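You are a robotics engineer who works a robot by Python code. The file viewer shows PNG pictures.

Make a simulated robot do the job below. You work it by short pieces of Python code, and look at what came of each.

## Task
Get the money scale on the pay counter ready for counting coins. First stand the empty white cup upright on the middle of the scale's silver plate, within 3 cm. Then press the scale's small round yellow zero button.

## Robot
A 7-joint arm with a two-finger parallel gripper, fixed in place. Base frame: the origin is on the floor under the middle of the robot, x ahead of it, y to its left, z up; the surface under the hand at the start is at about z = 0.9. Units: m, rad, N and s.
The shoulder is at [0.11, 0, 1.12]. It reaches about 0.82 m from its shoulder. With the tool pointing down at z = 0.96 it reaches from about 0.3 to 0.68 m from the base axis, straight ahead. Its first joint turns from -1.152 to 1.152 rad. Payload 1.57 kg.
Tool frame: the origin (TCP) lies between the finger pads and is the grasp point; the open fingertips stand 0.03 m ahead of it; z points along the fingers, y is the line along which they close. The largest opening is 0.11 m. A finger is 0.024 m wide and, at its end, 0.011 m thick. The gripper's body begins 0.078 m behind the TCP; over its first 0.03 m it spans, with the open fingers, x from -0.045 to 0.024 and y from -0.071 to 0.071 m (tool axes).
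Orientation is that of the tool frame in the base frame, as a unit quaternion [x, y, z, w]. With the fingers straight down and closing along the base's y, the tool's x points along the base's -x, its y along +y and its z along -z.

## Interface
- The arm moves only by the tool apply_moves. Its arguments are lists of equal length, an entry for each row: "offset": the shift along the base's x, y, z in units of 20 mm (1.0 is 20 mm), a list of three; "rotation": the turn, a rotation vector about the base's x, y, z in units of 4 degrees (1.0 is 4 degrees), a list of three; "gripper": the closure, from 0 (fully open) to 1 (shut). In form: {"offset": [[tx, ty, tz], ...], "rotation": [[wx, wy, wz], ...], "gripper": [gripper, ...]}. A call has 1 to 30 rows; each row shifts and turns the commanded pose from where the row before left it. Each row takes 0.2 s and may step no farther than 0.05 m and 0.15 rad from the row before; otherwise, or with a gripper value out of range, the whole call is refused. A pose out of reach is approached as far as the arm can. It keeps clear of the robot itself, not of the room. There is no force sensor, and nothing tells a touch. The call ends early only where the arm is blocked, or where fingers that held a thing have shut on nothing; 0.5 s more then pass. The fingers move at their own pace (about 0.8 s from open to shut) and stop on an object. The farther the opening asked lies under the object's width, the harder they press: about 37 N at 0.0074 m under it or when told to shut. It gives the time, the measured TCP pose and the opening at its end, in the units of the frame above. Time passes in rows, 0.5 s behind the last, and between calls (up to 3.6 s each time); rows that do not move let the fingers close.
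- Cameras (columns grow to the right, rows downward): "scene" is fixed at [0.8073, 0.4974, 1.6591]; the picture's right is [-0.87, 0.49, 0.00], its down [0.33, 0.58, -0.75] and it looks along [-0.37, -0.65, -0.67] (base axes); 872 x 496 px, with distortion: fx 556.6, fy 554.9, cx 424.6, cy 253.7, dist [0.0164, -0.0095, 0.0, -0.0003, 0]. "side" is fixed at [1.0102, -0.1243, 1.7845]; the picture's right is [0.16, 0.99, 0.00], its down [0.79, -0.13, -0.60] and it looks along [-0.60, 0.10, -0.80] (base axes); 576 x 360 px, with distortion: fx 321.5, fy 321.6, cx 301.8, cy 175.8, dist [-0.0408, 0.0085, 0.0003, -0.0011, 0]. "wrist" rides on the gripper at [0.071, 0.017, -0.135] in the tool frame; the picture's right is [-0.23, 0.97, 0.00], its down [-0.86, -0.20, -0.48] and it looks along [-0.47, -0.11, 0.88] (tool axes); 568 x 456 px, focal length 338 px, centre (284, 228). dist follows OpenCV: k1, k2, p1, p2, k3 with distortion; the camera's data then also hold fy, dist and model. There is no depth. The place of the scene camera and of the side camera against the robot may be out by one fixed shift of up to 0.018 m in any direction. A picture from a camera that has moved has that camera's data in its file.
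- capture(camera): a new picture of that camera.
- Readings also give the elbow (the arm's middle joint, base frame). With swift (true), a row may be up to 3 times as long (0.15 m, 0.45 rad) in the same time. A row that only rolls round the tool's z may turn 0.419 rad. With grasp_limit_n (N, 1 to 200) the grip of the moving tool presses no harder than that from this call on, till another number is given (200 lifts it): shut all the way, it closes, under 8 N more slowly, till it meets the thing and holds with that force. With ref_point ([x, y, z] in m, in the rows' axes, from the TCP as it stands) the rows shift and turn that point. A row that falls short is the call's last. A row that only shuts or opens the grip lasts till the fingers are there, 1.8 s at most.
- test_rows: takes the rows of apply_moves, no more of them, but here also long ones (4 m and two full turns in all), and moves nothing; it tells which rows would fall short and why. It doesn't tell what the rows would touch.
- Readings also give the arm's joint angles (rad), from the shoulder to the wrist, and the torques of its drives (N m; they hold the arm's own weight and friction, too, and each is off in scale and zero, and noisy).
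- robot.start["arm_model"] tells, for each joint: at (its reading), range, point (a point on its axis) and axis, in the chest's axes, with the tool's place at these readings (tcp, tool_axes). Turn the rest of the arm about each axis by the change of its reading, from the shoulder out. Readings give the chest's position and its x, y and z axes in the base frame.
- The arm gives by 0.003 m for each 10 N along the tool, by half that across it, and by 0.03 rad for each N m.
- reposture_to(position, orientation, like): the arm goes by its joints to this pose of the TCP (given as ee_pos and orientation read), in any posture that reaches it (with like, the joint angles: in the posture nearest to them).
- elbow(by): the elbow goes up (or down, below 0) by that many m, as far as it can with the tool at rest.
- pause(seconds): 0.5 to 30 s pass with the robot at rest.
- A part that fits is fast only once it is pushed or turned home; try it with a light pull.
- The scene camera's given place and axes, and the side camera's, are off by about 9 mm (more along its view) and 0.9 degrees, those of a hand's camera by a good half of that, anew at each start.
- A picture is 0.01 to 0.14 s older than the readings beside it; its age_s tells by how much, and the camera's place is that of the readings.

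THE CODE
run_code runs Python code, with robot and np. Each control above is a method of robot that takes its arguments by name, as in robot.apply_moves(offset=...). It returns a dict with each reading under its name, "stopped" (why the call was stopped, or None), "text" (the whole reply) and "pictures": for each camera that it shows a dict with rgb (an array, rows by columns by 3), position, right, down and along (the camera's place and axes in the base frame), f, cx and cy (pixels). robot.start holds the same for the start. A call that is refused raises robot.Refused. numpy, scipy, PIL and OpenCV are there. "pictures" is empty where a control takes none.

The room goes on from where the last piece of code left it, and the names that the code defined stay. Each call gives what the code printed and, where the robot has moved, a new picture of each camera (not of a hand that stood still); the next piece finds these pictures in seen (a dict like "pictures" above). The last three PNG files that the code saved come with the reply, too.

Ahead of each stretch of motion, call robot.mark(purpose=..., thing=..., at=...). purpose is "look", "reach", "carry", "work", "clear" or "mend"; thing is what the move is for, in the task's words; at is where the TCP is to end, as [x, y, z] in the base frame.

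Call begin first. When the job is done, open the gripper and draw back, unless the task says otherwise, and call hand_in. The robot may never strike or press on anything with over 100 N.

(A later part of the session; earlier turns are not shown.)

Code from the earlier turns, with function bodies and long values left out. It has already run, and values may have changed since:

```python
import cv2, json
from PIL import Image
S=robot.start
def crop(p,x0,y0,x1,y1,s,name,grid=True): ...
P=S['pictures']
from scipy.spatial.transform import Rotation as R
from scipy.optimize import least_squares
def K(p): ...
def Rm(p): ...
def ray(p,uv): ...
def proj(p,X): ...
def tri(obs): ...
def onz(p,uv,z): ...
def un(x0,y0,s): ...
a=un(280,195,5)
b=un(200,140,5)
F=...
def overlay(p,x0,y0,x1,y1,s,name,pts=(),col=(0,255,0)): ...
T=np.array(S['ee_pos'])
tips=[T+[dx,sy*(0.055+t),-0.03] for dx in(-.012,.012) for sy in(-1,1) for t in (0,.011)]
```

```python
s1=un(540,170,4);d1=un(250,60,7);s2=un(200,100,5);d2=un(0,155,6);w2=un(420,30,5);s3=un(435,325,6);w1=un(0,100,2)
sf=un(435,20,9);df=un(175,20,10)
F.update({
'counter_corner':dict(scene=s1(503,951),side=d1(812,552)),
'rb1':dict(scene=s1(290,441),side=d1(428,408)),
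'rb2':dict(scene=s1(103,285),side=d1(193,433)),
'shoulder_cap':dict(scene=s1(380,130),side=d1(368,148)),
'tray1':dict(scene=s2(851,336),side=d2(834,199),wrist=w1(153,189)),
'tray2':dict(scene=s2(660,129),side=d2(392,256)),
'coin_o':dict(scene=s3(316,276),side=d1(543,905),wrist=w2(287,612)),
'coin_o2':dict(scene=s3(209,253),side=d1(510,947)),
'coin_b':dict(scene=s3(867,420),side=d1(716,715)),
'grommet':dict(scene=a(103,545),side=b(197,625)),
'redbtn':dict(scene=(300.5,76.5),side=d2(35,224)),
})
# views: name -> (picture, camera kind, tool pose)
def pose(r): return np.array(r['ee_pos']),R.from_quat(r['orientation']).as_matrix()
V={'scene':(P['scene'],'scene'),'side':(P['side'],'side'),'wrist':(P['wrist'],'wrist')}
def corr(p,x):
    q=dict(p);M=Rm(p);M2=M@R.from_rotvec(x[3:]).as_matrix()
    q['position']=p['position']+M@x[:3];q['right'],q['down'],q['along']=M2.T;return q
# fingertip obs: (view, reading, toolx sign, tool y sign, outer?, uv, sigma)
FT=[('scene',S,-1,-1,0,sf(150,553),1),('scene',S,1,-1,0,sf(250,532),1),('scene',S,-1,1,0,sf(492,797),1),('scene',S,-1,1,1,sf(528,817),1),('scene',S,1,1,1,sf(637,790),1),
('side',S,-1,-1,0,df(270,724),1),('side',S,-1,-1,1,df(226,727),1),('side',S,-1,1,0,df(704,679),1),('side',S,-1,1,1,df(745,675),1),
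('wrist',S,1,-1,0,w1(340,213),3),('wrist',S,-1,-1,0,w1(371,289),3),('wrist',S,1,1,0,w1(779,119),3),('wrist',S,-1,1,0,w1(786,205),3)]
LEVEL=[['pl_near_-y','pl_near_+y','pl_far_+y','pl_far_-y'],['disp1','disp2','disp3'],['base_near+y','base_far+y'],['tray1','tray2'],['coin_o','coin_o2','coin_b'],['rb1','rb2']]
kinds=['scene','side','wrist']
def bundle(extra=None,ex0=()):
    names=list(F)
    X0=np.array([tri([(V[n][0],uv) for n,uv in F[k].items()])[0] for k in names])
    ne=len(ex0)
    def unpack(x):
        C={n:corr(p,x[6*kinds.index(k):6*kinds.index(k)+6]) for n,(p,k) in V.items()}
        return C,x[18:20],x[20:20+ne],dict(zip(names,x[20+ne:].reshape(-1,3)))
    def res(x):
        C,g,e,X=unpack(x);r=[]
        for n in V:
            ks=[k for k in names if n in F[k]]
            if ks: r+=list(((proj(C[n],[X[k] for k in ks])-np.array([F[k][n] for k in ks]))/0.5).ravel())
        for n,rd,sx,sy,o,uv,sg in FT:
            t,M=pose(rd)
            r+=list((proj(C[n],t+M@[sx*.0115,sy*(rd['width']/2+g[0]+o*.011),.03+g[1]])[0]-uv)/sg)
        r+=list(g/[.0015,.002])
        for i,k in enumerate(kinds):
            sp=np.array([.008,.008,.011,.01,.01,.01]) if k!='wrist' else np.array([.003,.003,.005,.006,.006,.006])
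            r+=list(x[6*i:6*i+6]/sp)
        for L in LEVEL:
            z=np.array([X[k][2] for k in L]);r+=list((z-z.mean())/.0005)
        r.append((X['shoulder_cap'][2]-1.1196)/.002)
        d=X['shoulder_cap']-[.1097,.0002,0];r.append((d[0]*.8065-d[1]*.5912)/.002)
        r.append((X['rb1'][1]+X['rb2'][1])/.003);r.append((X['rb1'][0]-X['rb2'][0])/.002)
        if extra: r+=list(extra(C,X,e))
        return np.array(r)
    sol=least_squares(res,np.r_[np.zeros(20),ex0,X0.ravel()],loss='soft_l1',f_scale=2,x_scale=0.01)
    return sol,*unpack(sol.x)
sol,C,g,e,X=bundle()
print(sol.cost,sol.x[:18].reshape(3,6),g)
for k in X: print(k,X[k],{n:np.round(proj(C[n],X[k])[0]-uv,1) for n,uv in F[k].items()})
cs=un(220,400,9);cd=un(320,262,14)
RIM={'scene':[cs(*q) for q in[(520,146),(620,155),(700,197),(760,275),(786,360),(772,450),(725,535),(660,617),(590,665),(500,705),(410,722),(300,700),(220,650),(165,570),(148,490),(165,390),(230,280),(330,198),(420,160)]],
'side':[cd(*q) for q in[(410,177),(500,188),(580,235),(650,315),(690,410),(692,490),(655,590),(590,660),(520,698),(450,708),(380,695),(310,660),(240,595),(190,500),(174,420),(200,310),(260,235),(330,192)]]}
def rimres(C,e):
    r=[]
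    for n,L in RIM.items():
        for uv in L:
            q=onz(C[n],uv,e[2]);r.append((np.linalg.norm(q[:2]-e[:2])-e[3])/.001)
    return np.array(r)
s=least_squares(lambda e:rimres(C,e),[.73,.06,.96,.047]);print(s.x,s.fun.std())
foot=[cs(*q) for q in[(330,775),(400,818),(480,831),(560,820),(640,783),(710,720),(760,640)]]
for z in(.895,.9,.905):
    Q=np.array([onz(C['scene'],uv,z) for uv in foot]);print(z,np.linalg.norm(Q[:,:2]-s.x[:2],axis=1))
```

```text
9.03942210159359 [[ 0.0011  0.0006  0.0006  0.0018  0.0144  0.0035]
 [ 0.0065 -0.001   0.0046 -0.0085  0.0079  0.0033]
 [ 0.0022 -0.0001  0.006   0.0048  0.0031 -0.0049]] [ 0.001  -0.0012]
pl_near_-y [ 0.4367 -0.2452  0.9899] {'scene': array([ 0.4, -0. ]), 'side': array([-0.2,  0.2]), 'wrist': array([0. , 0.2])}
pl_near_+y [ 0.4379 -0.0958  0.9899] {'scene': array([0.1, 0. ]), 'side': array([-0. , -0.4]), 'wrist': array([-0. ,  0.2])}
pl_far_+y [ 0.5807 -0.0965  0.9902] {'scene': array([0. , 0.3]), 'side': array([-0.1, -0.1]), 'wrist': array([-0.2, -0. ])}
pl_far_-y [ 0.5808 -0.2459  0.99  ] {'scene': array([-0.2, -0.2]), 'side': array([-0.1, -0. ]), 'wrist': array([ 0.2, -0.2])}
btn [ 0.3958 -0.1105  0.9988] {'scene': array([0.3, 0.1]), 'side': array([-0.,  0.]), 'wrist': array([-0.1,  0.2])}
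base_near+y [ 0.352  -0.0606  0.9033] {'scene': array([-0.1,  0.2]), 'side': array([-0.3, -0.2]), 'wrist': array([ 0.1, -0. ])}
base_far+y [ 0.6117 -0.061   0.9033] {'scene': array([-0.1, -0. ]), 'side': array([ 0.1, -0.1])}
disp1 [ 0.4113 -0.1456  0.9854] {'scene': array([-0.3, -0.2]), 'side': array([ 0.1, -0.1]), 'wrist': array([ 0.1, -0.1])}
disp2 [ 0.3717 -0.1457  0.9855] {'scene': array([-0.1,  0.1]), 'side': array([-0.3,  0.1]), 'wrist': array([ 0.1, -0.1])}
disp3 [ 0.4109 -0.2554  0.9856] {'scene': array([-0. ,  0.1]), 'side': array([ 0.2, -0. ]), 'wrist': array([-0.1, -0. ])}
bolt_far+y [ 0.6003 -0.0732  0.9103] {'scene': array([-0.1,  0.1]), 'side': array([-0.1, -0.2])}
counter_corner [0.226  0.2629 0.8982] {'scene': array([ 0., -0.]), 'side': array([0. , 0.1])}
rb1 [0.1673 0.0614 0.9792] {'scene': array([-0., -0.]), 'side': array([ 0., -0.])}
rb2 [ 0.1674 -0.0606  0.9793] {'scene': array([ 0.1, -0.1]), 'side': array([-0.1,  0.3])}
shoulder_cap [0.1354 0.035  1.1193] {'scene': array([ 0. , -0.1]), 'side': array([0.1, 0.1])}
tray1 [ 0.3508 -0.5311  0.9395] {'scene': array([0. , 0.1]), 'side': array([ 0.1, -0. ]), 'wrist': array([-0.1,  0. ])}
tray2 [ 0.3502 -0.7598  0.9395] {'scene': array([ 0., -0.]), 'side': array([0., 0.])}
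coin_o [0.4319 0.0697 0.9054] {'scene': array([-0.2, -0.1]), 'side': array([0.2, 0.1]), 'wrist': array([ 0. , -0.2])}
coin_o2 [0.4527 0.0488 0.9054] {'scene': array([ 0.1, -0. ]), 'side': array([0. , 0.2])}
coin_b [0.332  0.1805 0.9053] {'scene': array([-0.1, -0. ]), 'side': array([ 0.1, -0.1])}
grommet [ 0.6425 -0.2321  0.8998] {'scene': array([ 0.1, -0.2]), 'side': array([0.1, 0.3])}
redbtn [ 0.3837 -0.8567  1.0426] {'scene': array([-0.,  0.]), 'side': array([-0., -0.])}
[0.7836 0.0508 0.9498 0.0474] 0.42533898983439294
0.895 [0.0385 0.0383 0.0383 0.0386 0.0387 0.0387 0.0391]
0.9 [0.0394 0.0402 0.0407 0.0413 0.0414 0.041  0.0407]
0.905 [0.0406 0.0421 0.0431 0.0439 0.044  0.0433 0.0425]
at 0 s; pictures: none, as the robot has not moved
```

```python
from scipy.spatial.transform import Slerp
R0=R.from_quat([0,1,0,0])
def ori(tilt,yaw): return R.from_euler('z',yaw,degrees=True)*R.from_euler('y',-tilt,degrees=True)*R0
def rows(p0,r0,ps,rs,gs):
    off=[];rot=[]
    for p,r in zip(ps,rs):
        off.append(((np.array(p)-p0)/.02).tolist());rot.append(((r*r0.inv()).as_rotvec()/np.radians(4)).tolist());p0=np.array(p);r0=r
    gs=[float(gs)]*len(off) if np.isscalar(gs) else [float(v) for v in gs]
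    return dict(offset=off,rotation=rot,gripper=gs)
cup=s.x.copy()
plate=np.mean([X[k] for k in LEVEL[0]],axis=0);print(plate)
p0=np.array(S['ee_pos']);r0=R.from_quat(S['orientation'])
for tilt in(28,32,36,40):
    rg=ori(tilt,4.3);zt=rg.as_matrix()[:,2]
    G=np.array([cup[0],cup[1],.948])+.005*zt
    rp=ori(tilt,-20);zp=rp.as_matrix()[:,2]
    Pl=np.array([plate[0],plate[1],1.04])+.005*zp
    ps=[G-.1*zt,G,G+[-.02,0,.07],G+[-.08,-.03,.14],Pl+[0,0,.04],Pl,Pl-.09*zp,X['btn']+[0,0,.07],X['btn']+[0,0,.025]]
    rs=[rg,rg,rg,rg,rp,rp,rp,ori(0,-20),ori(0,-20)]
    print(tilt,robot.test_rows(**rows(p0,r0,ps,rs,0))['text'])
```

```text
[ 0.509  -0.1709  0.99  ]
28 every row is in reach
32 every row is in reach
36 every row is in reach
40 every row is in reach
at 0 s; pictures: scene, wrist, side
```

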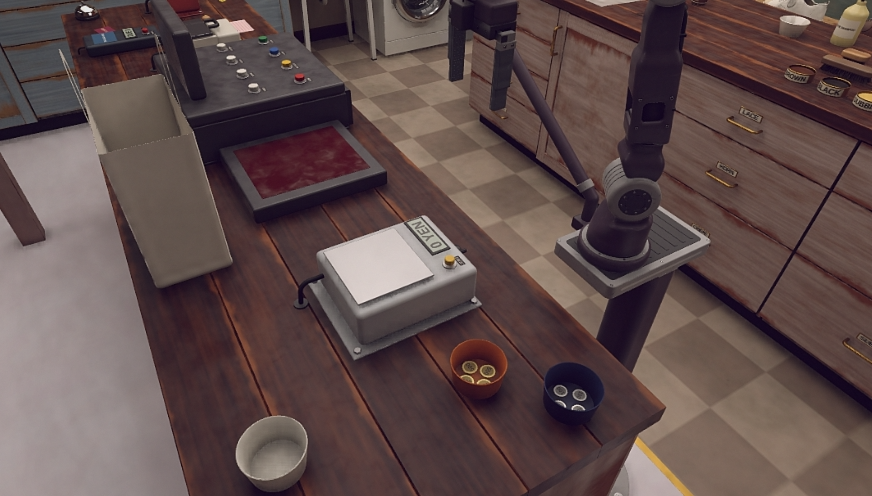

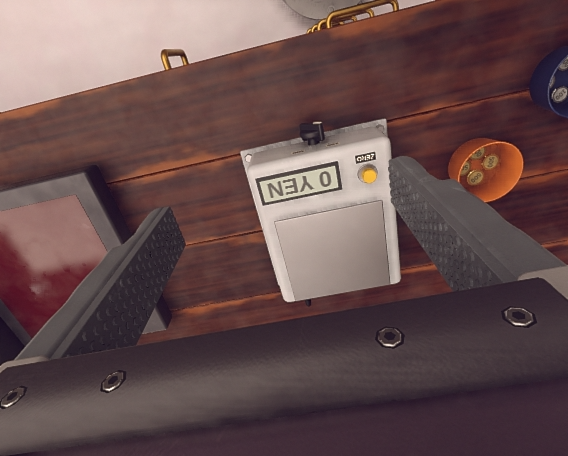

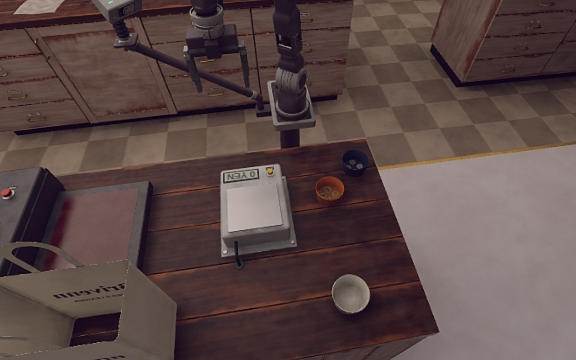

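```python
from math import comb
def bez(cp,t):
    cp=np.array(cp,float);n=len(cp)-1
    return sum(comb(n,i)*((1-t)**(n-i)*t**i)[:,None]*cp[i] for i in range(n+1))
def path(cp,ra,rb,n):
    t=np.linspace(0,1,400);B=bez(cp,t);L=np.r_[0,np.cumsum(np.linalg.norm(np.diff(B,axis=0),axis=1))]
    u=np.arange(1,n+1)/n;u=u*u*(3-2*u)
    ps=bez(cp,np.interp(u*L[-1],L,t))
    sl=Slerp([0,1],R.concatenate([ra,rb]))
    return list(ps),[sl(min(v,1)) for v in u]
def show(r): print({k:v for k,v in r.items() if k in('stopped','time','ee_pos','orientation','width','joint angles','joint torques','elbow')})
TILT=33
rg=ori(TILT,4.3);zt=rg.as_matrix()[:,2]
G=np.array([cup[0],cup[1],.948])+.005*zt
pre=G-.075*zt
ps,rs=path([p0,pre-.15*zt,pre],r0,rg,19)
rw=rows(p0,r0,ps,rs,0)
print(np.max(np.linalg.norm(rw['offset'],axis=1))*.02,robot.test_rows(**rw)['text'])
robot.mark(purpose='reach',thing='empty white cup',at=G.tolist())
r1=robot.apply_moves(**rw);show(r1);print(pre,rg.as_quat())
cp_,cr_=pre,rg
```

```text
0.046464950339441695 every row is in reach
{'stopped': None, 'time': 4.3, 'ee_pos': [0.7457, 0.0487, 1.0078], 'orientation': [-0.035, 0.959, 0.011, 0.281], 'width': 0.1098, 'joint angles': [-0.11, 0.901, 0.112, 1.243, -0.302, 0.449, 0.316], 'joint torques': [-0.19, -12.34, 0.31, -4.41, -0.65, -0.49, -0.05], 'elbow': [0.3884, 0.0338, 1.3073]}
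[0.7456 0.0479 1.0067] [-0.036   0.9581  0.0107  0.2838]
at 4 s; pictures: scene, wrist, side
```

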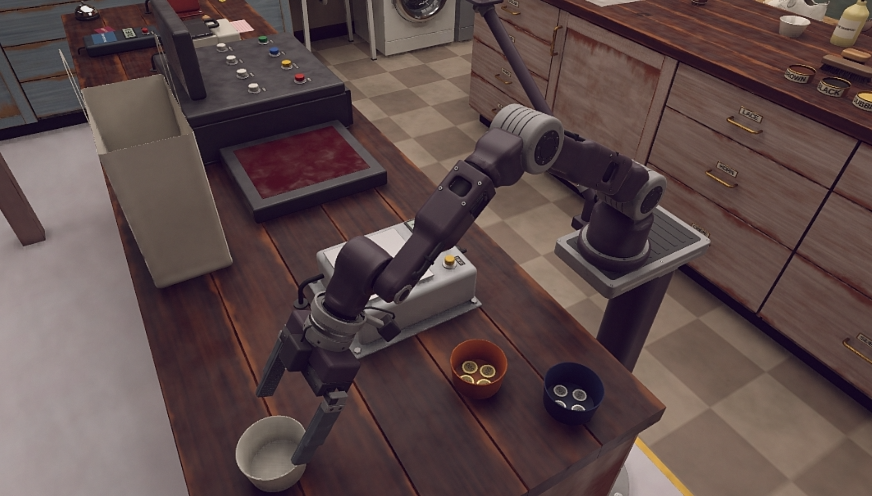

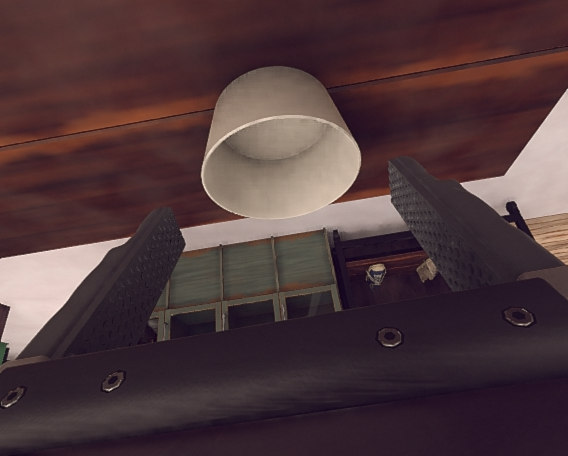

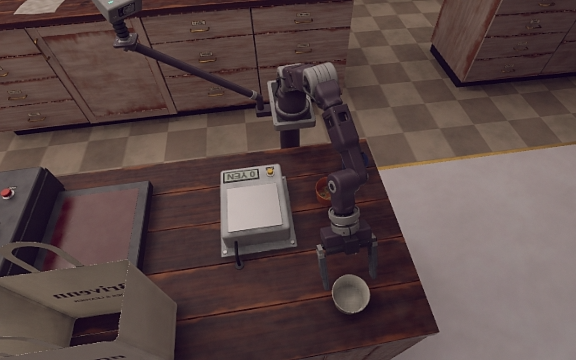

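```python
P1=dict(seen)
def cc(pics): return {n:corr(pics[n],sol.x[6*i:6*i+6]) for i,n in enumerate(kinds) if n in pics}
C1=cc(P1)
def circ(c,r,n=36):
    t=np.linspace(0,2*np.pi,n,endpoint=False);return np.c_[c[0]+r*np.cos(t),c[1]+r*np.sin(t),np.full(n,c[2])]
def tipsof(rd):
    t,M=pose(rd);return np.array([t+M@[sx*.0115,sy*(rd['width']/2+g[0]+o*.011),.03+g[1]] for sx in(-1,1) for sy in(-1,1) for o in(0,1)])
pts=np.r_[circ(cup,cup[3]),tipsof(r1)]
overlay(C1['wrist'],180,50,400,235,5,'a.png',np.r_[pts,circ([cup[0],cup[1],.899],.04)])
overlay(C1['scene'],225,365,345,496,8,'b.png',pts)
overlay(C1['side'],305,245,395,325,11,'c.png',pts)
```

```text
at 4 s; pictures: a.png, b.png, c.png
```

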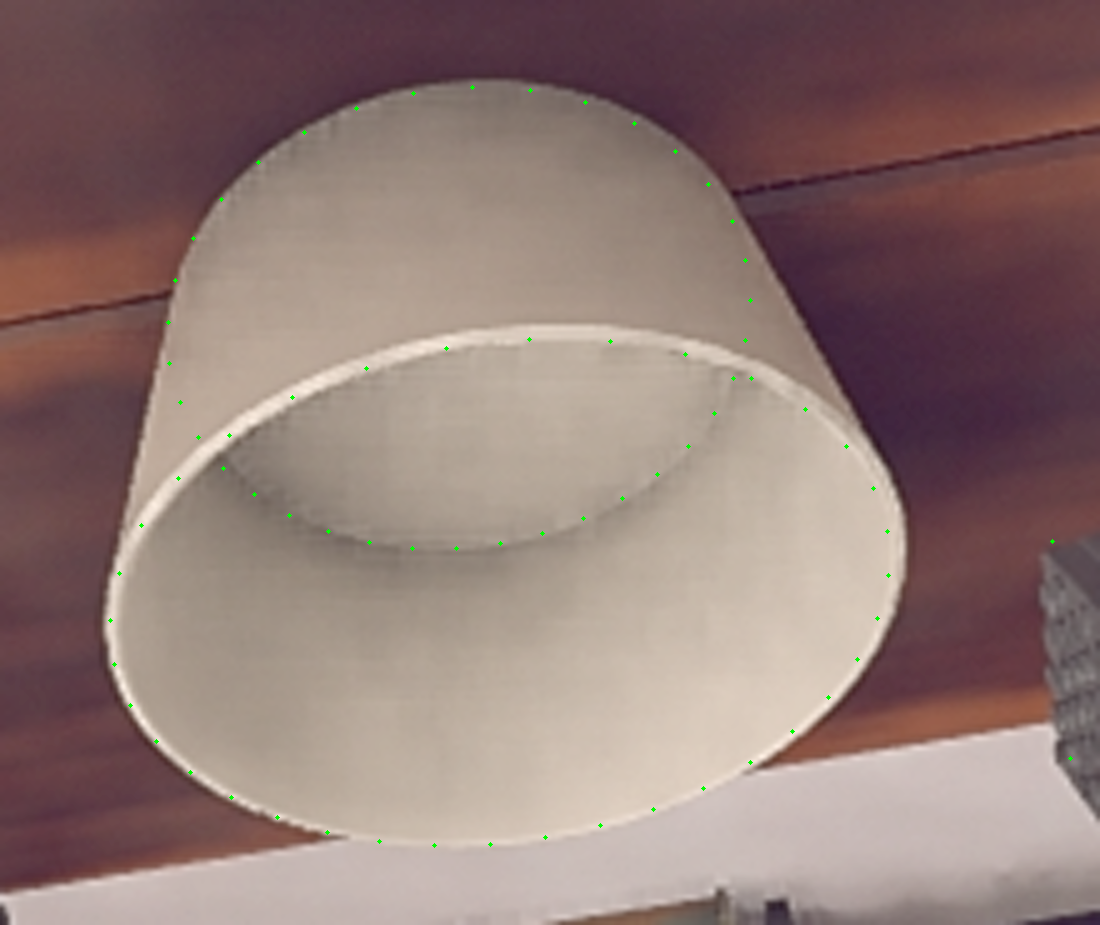

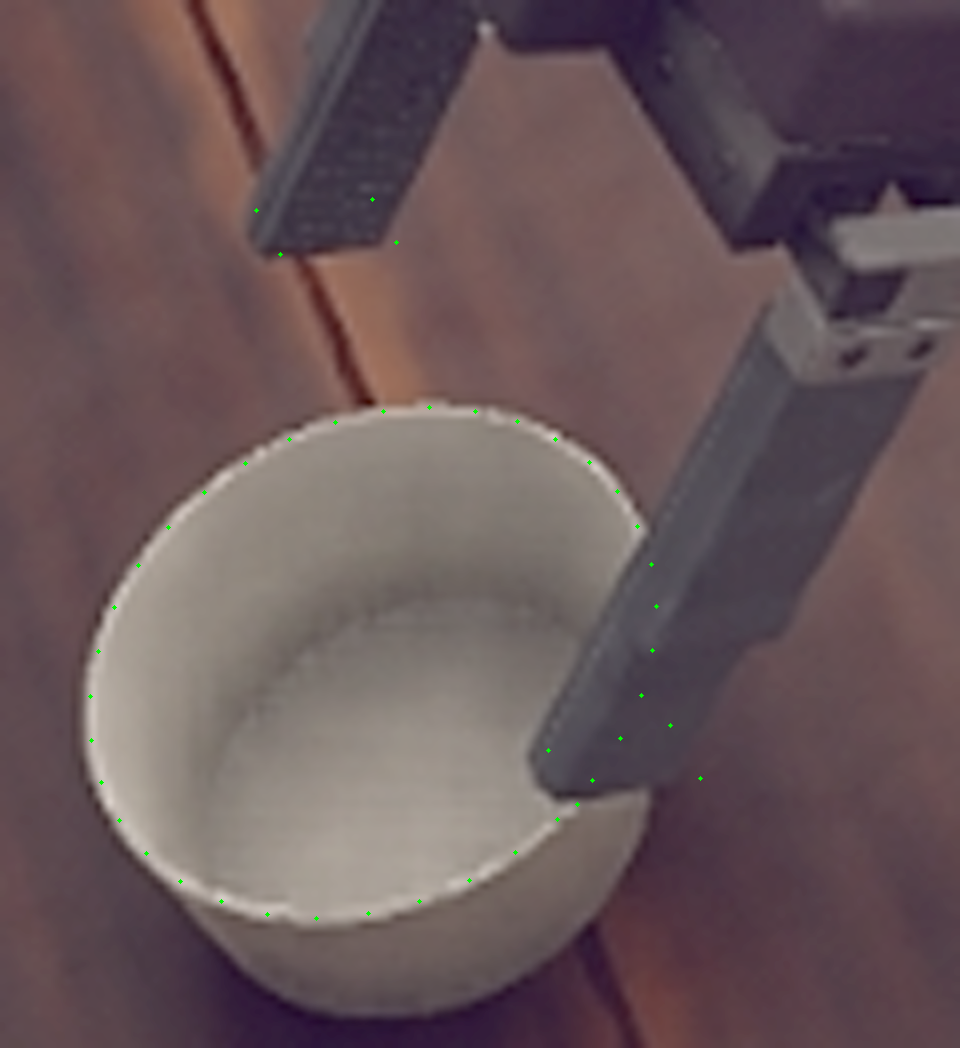

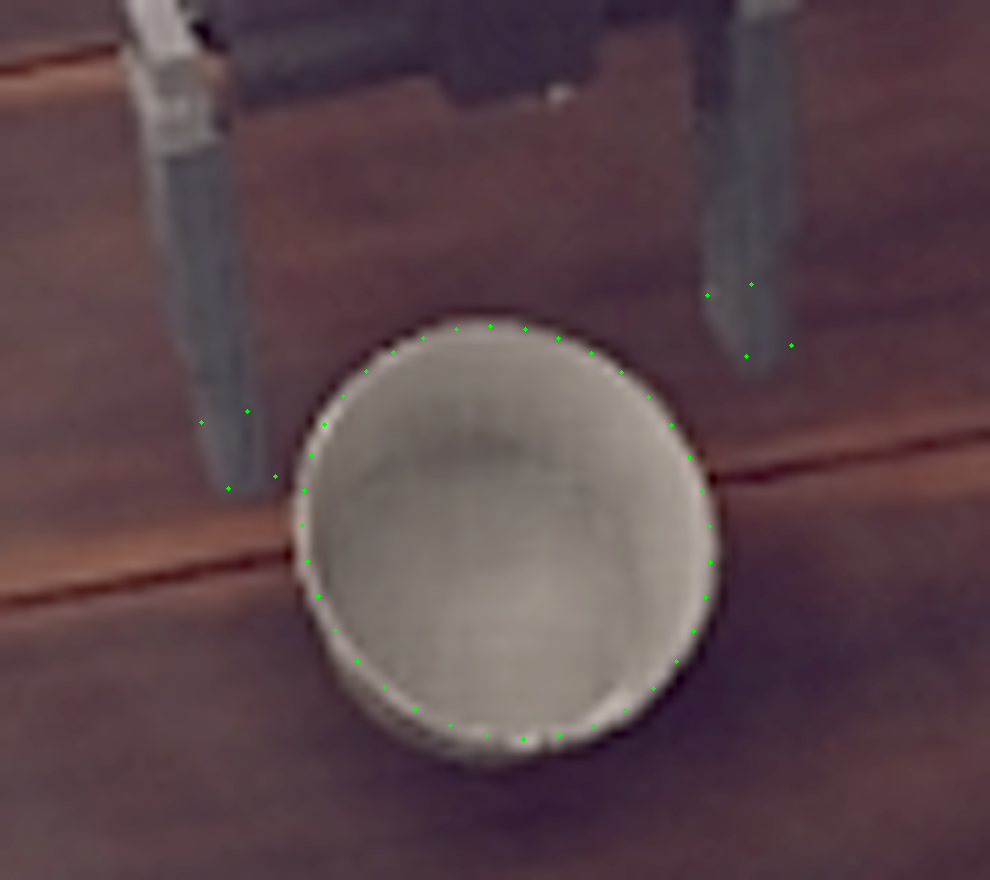

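```python
G=G+[-.001,0,-.001]
ps,rs=path([cp_,G],rg,rg,6)
robot.mark(purpose='reach',thing='empty white cup',at=G.tolist())
r2=robot.apply_moves(**rows(cp_,cr_,ps+[G],rs+[rg],[0]*6+[1]),grasp_limit_n=14);show(r2);print(G)
cp_=G
```

```text
{'stopped': None, 'time': 7.8, 'ee_pos': [0.7848, 0.0508, 0.9427], 'orientation': [-0.035, 0.959, 0.009, 0.283], 'width': 0.094, 'joint angles': [-0.105, 1.136, 0.134, 0.986, -0.344, 0.468, 0.316], 'joint torques': [-0.27, -13.9, -0.01, -4.41, -0.58, -0.57, -0.02], 'elbow': [0.4258, 0.0368, 1.2379]}
[0.7853 0.051  0.9428]
at 8 s; pictures: scene, wrist, side
```

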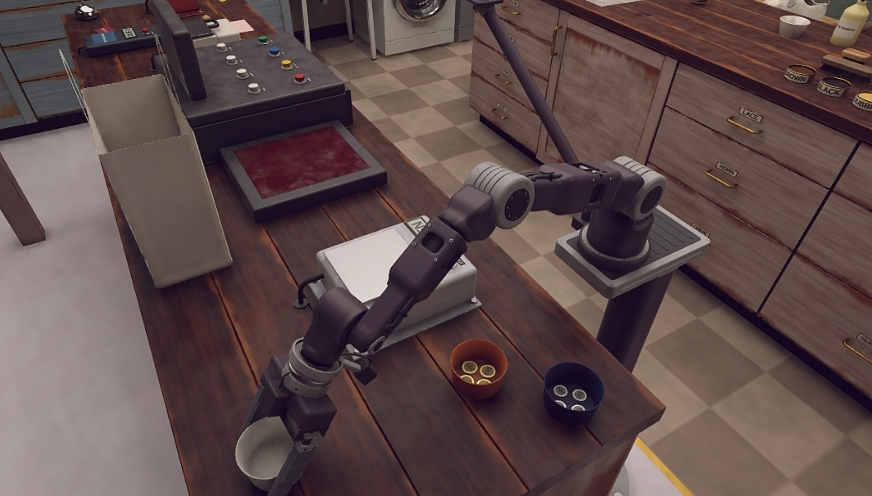

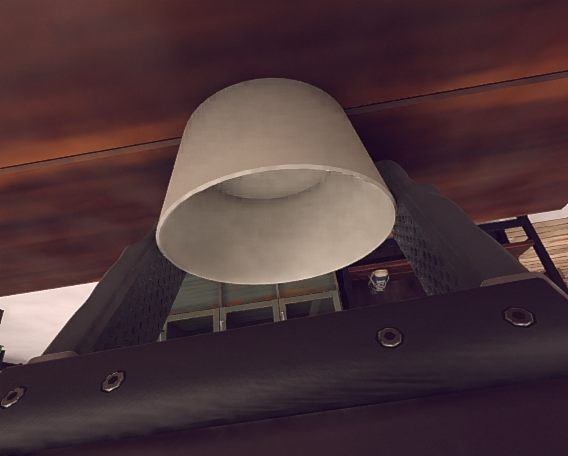

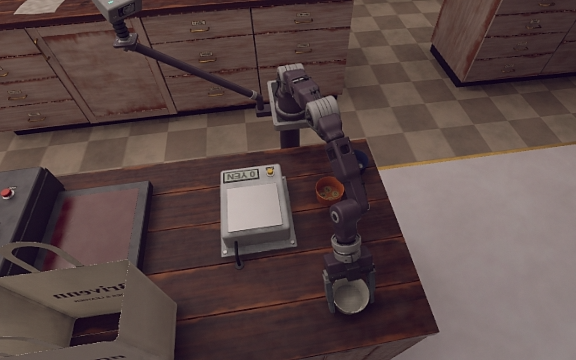

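```python
P2=dict(seen)
YAW=-20
rp=ori(TILT,YAW);zp=rp.as_matrix()[:,2]
foot_tool=rg.inv().apply(np.array([cup[0]-.001,cup[1],.899])-G)
Pl=plate-rp.apply(foot_tool);print(Pl)
hov=Pl+[0,0,.022]
ps,rs=path([G,G+[-.012,0,.13],[.71,-.005,1.14],Pl+[0,0,.12],hov],rg,rp,19)
print(np.array(ps))
rw=rows(cp_,cr_,ps,rs,1)
t=robot.test_rows(**rw)['text'];print(t)
if 'every row' in t:
    robot.mark(purpose='carry',thing='empty white cup',at=Pl.tolist())
    r3=robot.apply_moves(**rw);show(r3);cp_,cr_=hov,rp
```

```text
[ 0.5116 -0.1718  1.0338]
[[ 0.7849  0.0509  0.9466]
 [ 0.7837  0.0507  0.9574]
 [ 0.7809  0.0496  0.9743]
 [ 0.7758  0.0466  0.996 ]
 [ 0.7668  0.0403  1.0208]
 [ 0.7528  0.0297  1.0462]
 [ 0.7336  0.0144  1.0694]
 [ 0.7102 -0.0049  1.0885]
 [ 0.684  -0.0267  1.103 ]
 [ 0.6562 -0.05    1.1129]
 [ 0.6281 -0.0736  1.1184]
 [ 0.6007 -0.0967  1.1198]
 [ 0.575  -0.1184  1.1171]
 [ 0.552  -0.1378  1.1103]
 [ 0.533  -0.1537  1.0994]
 [ 0.5198 -0.1649  1.0851]
 [ 0.5134 -0.1703  1.0703]
 [ 0.5117 -0.1717  1.0596]
 [ 0.5116 -0.1718  1.0558]]
every row is in reach
{'stopped': None, 'time': 12.1, 'ee_pos': [0.5104, -0.1715, 1.0552], 'orientation': [0.164, 0.945, -0.049, 0.278], 'width': 0.094, 'joint angles': [0.199, 0.332, -0.098, 2.164, -0.079, 0.077, 0.141], 'joint torques': [0.18, -7.24, -0.04, -3.48, -0.36, -0.62, -0.05], 'elbow': [0.2424, -0.0247, 1.4276]}
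at 12 s; pictures: scene, wrist, side
```

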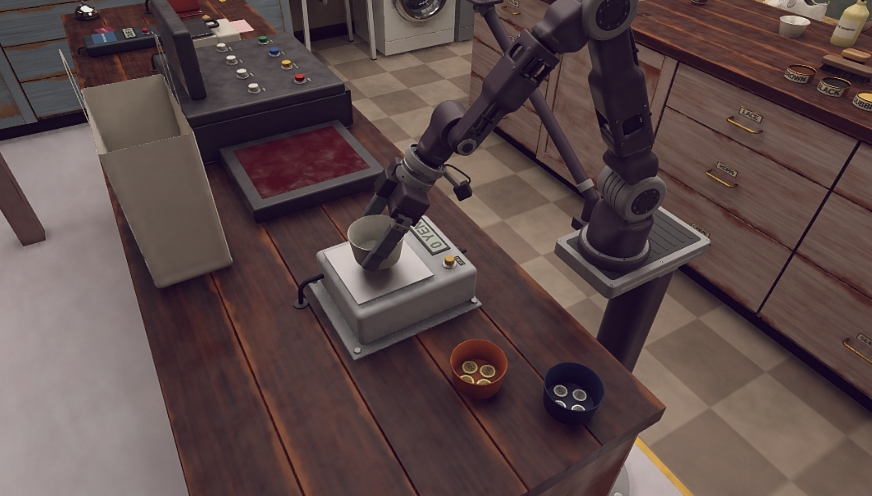

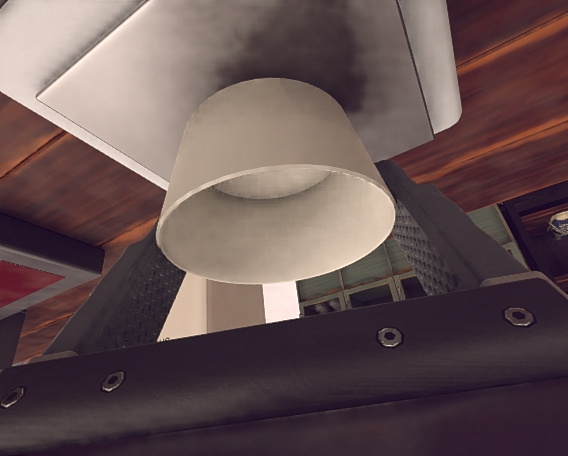

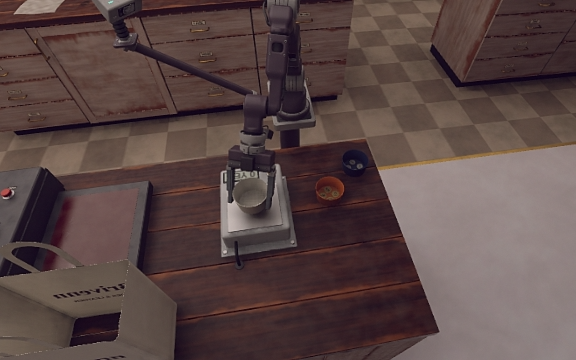

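```python
P3=dict(seen);C3=cc(P3)
t3,M3=pose(r3);ft=t3+M3@foot_tool;print(ft)
corn=np.array([X[k] for k in LEVEL[0]])
pts=np.r_[circ(ft+[0,0,.051],.0474,24),circ(ft,.04,24),corn,tipsof(r3)]
overlay(C3['wrist'],0,0,568,300,2,'a.png',pts)
overlay(C3['scene'],310,190,480,315,6,'b.png',pts)
overlay(C3['side'],210,160,300,245,11,'c.png',pts)
print(proj(C3['wrist'],corn))
```

```text
[ 0.5077 -0.1706  1.0114]
[[  34.5717   93.4087]
 [ 348.7353 -175.6913]
 [ 432.2939  134.3745]
 [ 234.6337  220.4939]]
at 12 s; pictures: a.png, b.png, c.png
```

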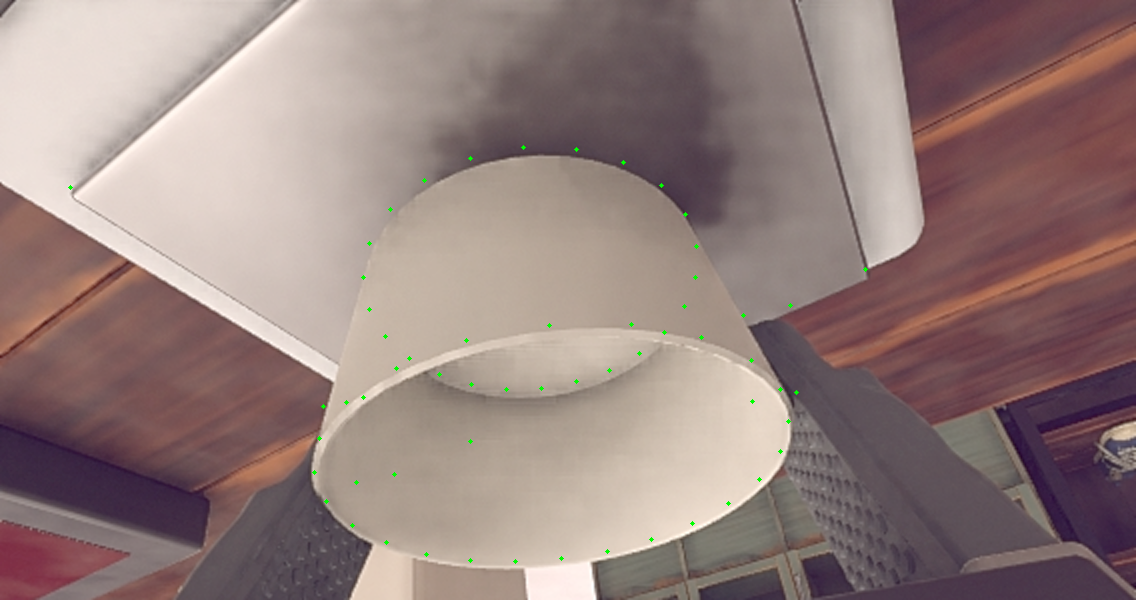

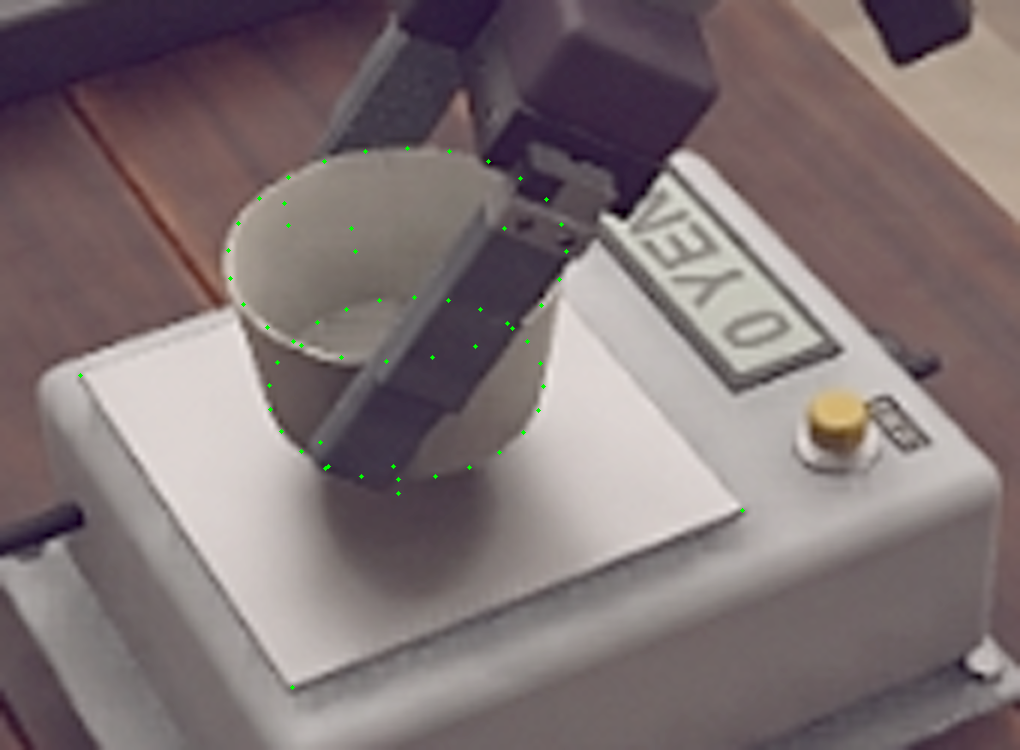

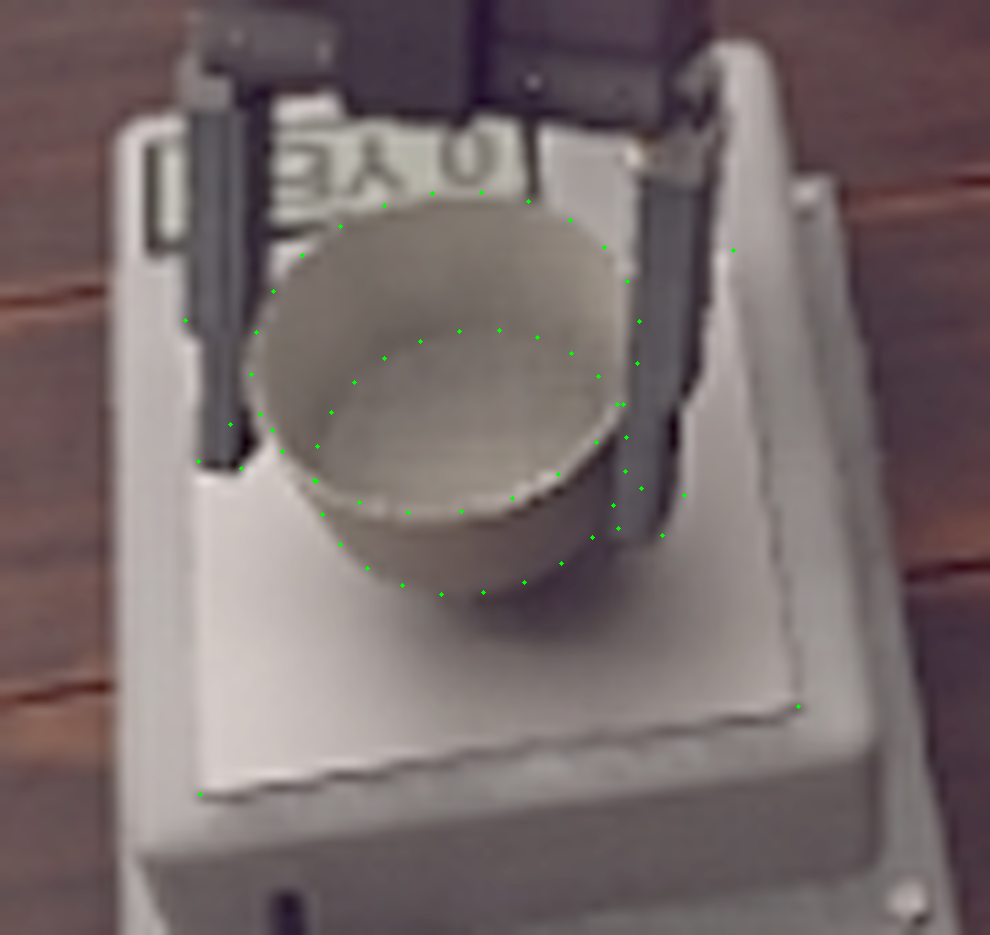

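```python
ps,rs=path([cp_,Pl],rp,rp,5)
robot.mark(purpose='carry',thing='empty white cup',at=Pl.tolist())
r4=robot.apply_moves(**rows(cp_,cr_,ps,rs,1));show(r4);cp_=Pl
C4=cc(r4['pictures'])
overlay(C4['scene'],310,190,480,315,6,'b.png')
```

```text
{'stopped': None, 'time': 13.5, 'ee_pos': [0.5127, -0.1721, 1.0329], 'orientation': [0.165, 0.945, -0.05, 0.279], 'width': 0.094, 'joint angles': [0.194, 0.384, -0.105, 2.199, -0.066, -0.012, 0.133], 'joint torques': [0.13, -6.79, 0.1, -2.59, -0.28, -0.13, -0.04], 'elbow': [0.2551, -0.0341, 1.422]}
Traceback (most recent call last):
  File "code13", line 6, in <module>
    overlay(C4['scene'],310,190,480,315,6,'b.png')
            ~~^^^^^^^^^
KeyError: 'scene'
at 14 s; pictures: scene, wrist, side
```

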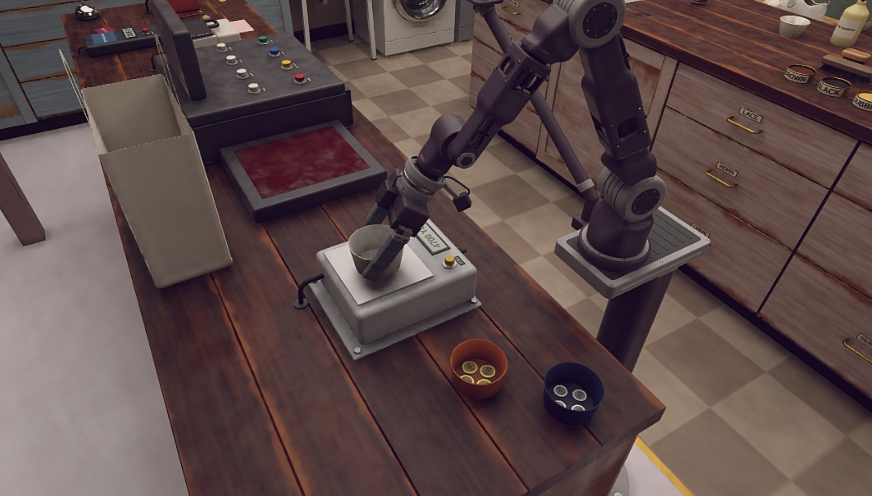

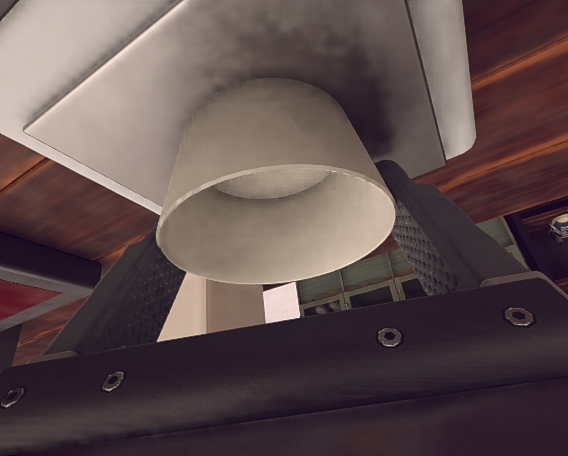

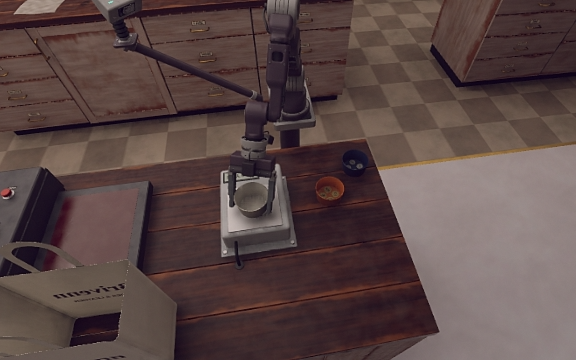

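```python
btn=X['btn'].copy()
rb=ori(0,YAW)
hb=btn+[0,0,.03+.025]
N=14
ps,_=path([Pl,Pl-.085*zp,Pl-.13*zp,hb+[0,0,.06],hb],rp,rb,N)
sl=Slerp([0,1],R.concatenate([rp,rb]))
u=np.clip((np.arange(1,N+1)-4)/(N-4),0,1);u=u*u*(3-2*u);rs=[sl(v) for v in u]
gs=np.clip((np.arange(1,N+1)-6)/5,0,1)
for p,r,gv in zip(ps,rs,gs):
    tp=np.array([p+r.apply([sx*.012,sy*.055*(1-gv),.03]) for sx in(-1,1) for sy in(-1,1)])
    print(p,round(gv,2),'tip z',tp[:,2].min().round(3),'rad',np.linalg.norm(tp[:,:2]-plate[:2],axis=1).min().round(3),'lat',(rp.inv().apply(p-Pl)[1]).round(4))
rw=rows(cp_,cr_,[Pl]+ps,[rp]+rs,np.r_[0,gs])
print(robot.test_rows(**rw)['text'])
```

```text
[ 0.51   -0.1712  1.0363] 0.0 tip z 1.005 rad 0.055 lat 0.0
[ 0.5058 -0.1697  1.0433] 0.0 tip z 1.012 rad 0.055 lat 0.0
[ 0.4991 -0.1672  1.0541] 0.0 tip z 1.022 rad 0.055 lat 0.0
[ 0.4904 -0.1639  1.0677] 0.0 tip z 1.036 rad 0.055 lat 0.0001
[ 0.4796 -0.1596  1.0829] 0.0 tip z 1.051 rad 0.055 lat 0.0005
[ 0.4665 -0.1538  1.0981] 0.0 tip z 1.066 rad 0.057 lat 0.0015
[ 0.4503 -0.1456  1.1103] 0.2 tip z 1.078 rad 0.057 lat 0.0036
[ 0.4319 -0.135   1.1138] 0.4 tip z 1.082 rad 0.068 lat 0.0073
[ 0.4157 -0.1245  1.1062] 0.6 tip z 1.074 rad 0.084 lat 0.0116
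[ 0.4049 -0.1171  1.0924] 0.8 tip z 1.061 rad 0.099 lat 0.0149
[ 0.3989 -0.1128  1.0777] 1.0 tip z 1.046 rad 0.109 lat 0.0169
[ 0.3965 -0.111   1.0652] 1.0 tip z 1.035 rad 0.114 lat 0.0177
[ 0.3958 -0.1105  1.0568] 1.0 tip z 1.027 rad 0.116 lat 0.018
[ 0.3958 -0.1105  1.0538] 1.0 tip z 1.024 rad 0.116 lat 0.018
every row is in reach
at 14 s; pictures: scene, wrist, side
```

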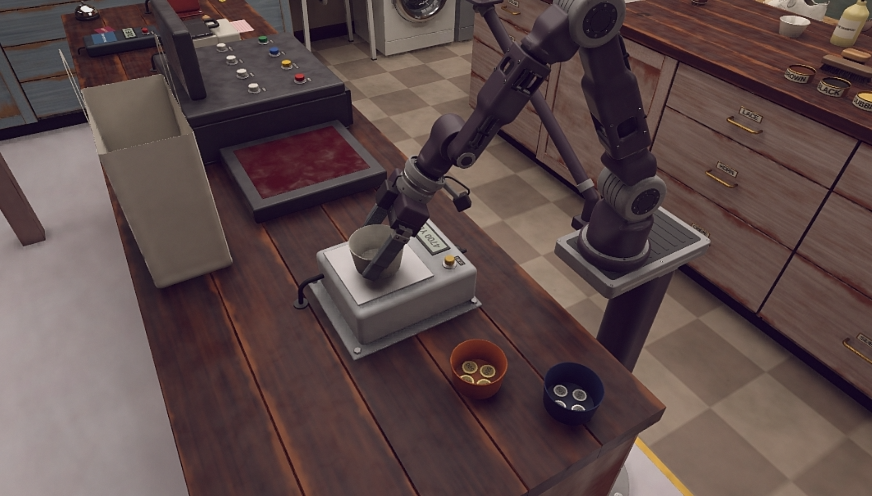

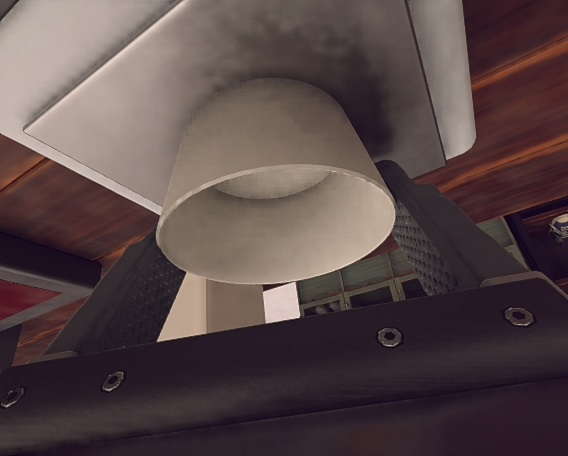

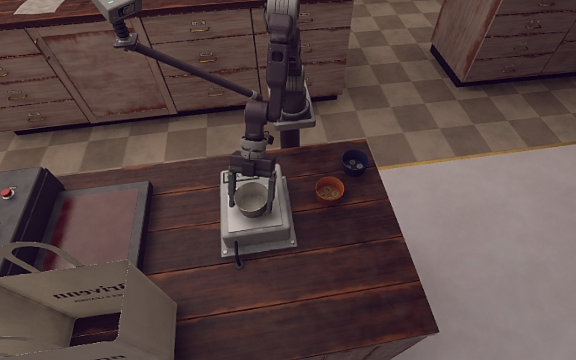

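```python
robot.mark(purpose='clear',thing='empty white cup',at=Pl.tolist())
r5=robot.apply_moves(**rows(cp_,cr_,[Pl],[rp],0));show(r5)
if r5['width']>.107:
    robot.mark(purpose='reach',thing='yellow zero button',at=hb.tolist())
    r6=robot.apply_moves(**rows(cp_,cr_,ps,rs,gs));show(r6);cp_,cr_=hb,rb
```

```text
{'stopped': None, 'time': 14.3, 'ee_pos': [0.5122, -0.1718, 1.0337], 'orientation': [0.164, 0.945, -0.049, 0.278], 'width': 0.11, 'joint angles': [0.194, 0.386, -0.105, 2.201, -0.065, -0.014, 0.131], 'joint torques': [-0.19, -7.6, -0.31, -3.16, -0.33, -0.6, -0.04], 'elbow': [0.2551, -0.0341, 1.422]}
{'stopped': None, 'time': 17.6, 'ee_pos': [0.3959, -0.1108, 1.0534], 'orientation': [0.173, 0.985, 0.0, 0.0], 'width': 0.0796, 'joint angles': [0.168, 0.25, -0.059, 2.086, 0.021, 0.808, 0.108], 'joint torques': [-0.6, -5.71, -0.29, -3.47, -0.48, 0.1, -0.03], 'elbow': [0.218, -0.0222, 1.4401]}
at 18 s; pictures: scene, wrist, side
```

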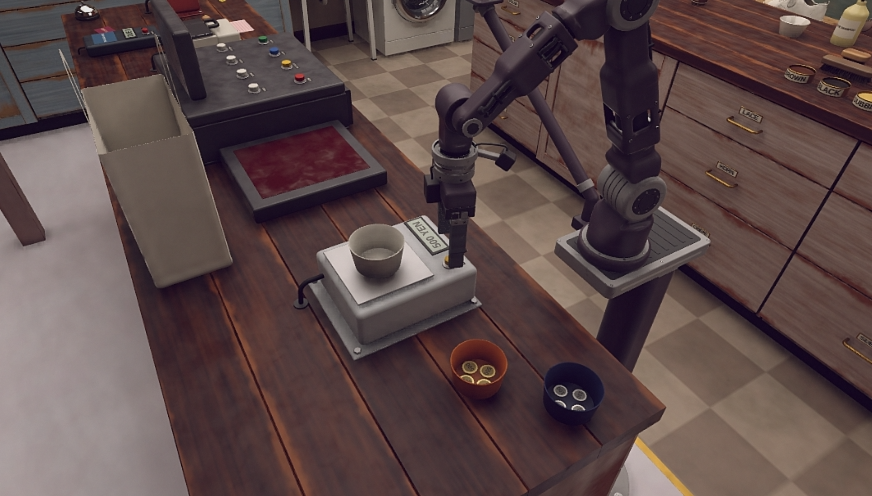

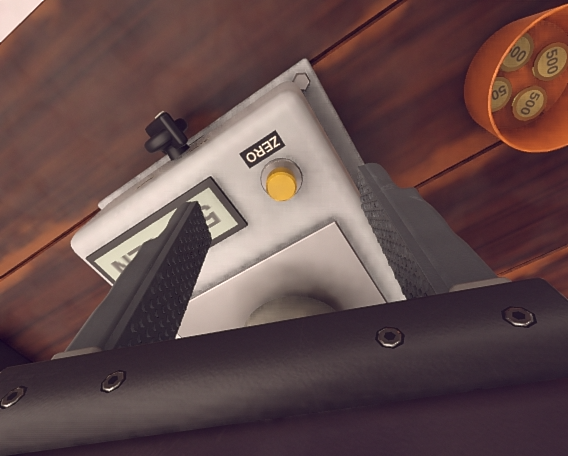

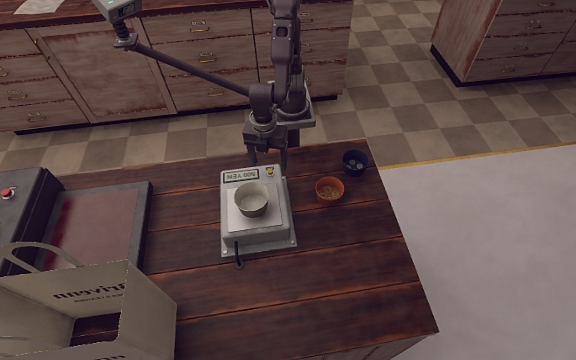

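```python
print(r6['text'])
P6=dict(seen);C6=cc(P6)
overlay(C6['wrist'],235,130,335,230,9,'a.png',np.r_[circ(btn,.008,16),[btn],circ([btn[0],btn[1],.9865],.0125,16)])
overlay(C6['scene'],310,190,480,315,6,'b.png',np.r_[circ(plate+[0,0,.051],.0474,24),corn])
print(proj(C6['wrist'],btn))
```

```text
time: 17.6
ee_pos: [0.3959, -0.1108, 1.0534]
orientation: [0.173, 0.985, 0.0, 0.0]
width: 0.0796
joint angles: [0.168, 0.25, -0.059, 2.086, 0.021, 0.808, 0.108]
joint torques: [-0.6, -5.71, -0.29, -3.47, -0.48, 0.1, -0.03]
elbow: [0.218, -0.0222, 1.4401]
joints allow a turn about the tool's z of: [4.189, -3.491]
chest position: [0.1097, 0.0002, 1.1196]
chest axes: [[1.0, 0.0, 0.0], [0.0, 1.0, 0.0], [0.0, 0.0, 1.0]]
[[281.8998 186.0777]]
at 18 s; pictures: a.png, b.png
```

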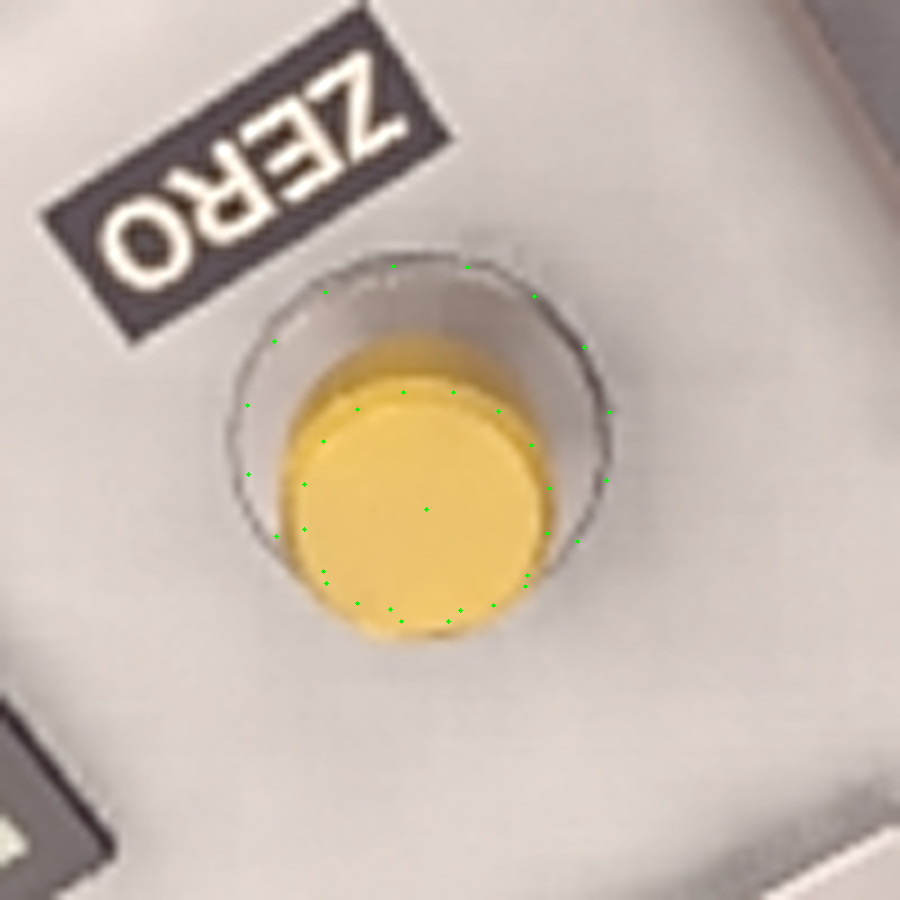

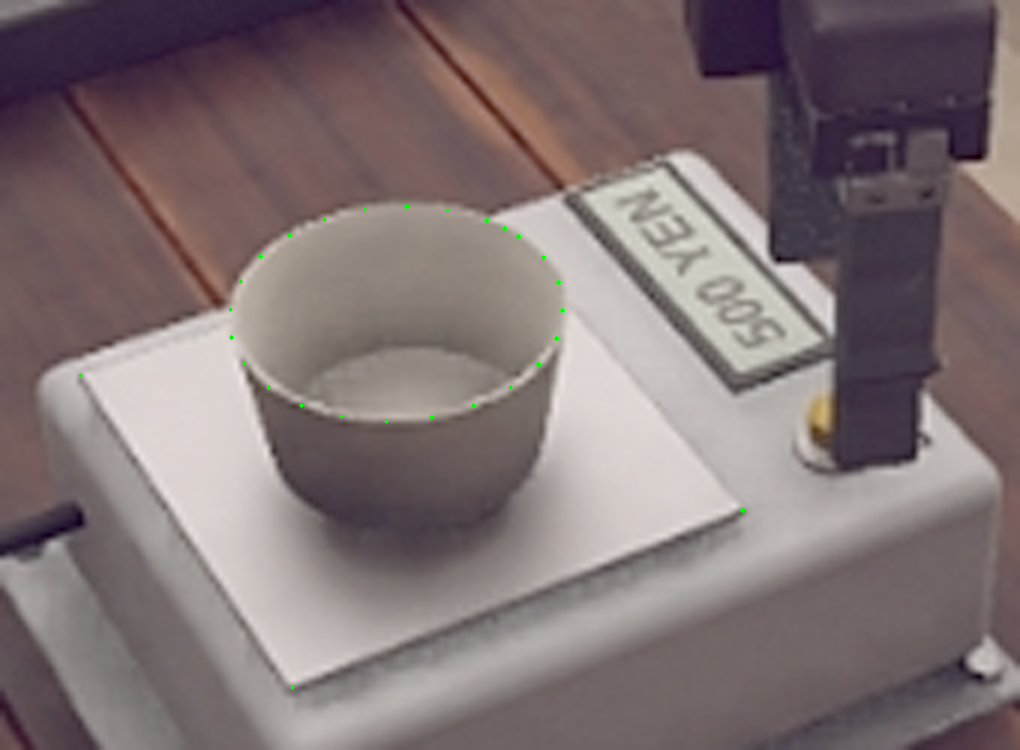

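```python
pr=btn+[0,-.0005,.03-.007]
robot.mark(purpose='work',thing='yellow zero button',at=pr.tolist())
r7=robot.apply_moves(**rows(cp_,cr_,[cp_],[cr_],1),grasp_limit_n=200);show(r7)
if r7['width']<.004:
    ps=[hb+(pr-hb)*v for v in(.2,.5,.72,.86,.95,1)]
    r8=robot.apply_moves(**rows(cp_,cr_,ps,[rb]*6,1));show(r8);cp_=pr;print(pr)
```

```text
{'stopped': None, 'time': 18.6, 'ee_pos': [0.396, -0.1108, 1.0535], 'orientation': [0.173, 0.985, 0.0, 0.0], 'width': 0.0, 'joint angles': [0.168, 0.25, -0.061, 2.084, 0.019, 0.808, 0.108], 'joint torques': [-0.16, -6.68, -0.13, -3.28, -0.43, 0.1, -0.02], 'elbow': [0.218, -0.0222, 1.4401]}
{'stopped': None, 'time': 20.1, 'ee_pos': [0.3967, -0.1108, 1.0262], 'orientation': [0.173, 0.985, 0.0, 0.0], 'width': 0.0, 'joint angles': [0.209, 0.305, -0.009, 2.143, 0.003, 0.695, 0.127], 'joint torques': [-0.2, -2.66, 0.11, -1.41, -0.08, -0.18, -0.05], 'elbow': [0.2355, -0.0271, 1.4322]}
[ 0.3958 -0.111   1.0218]
at 20 s; pictures: scene, wrist, side
```

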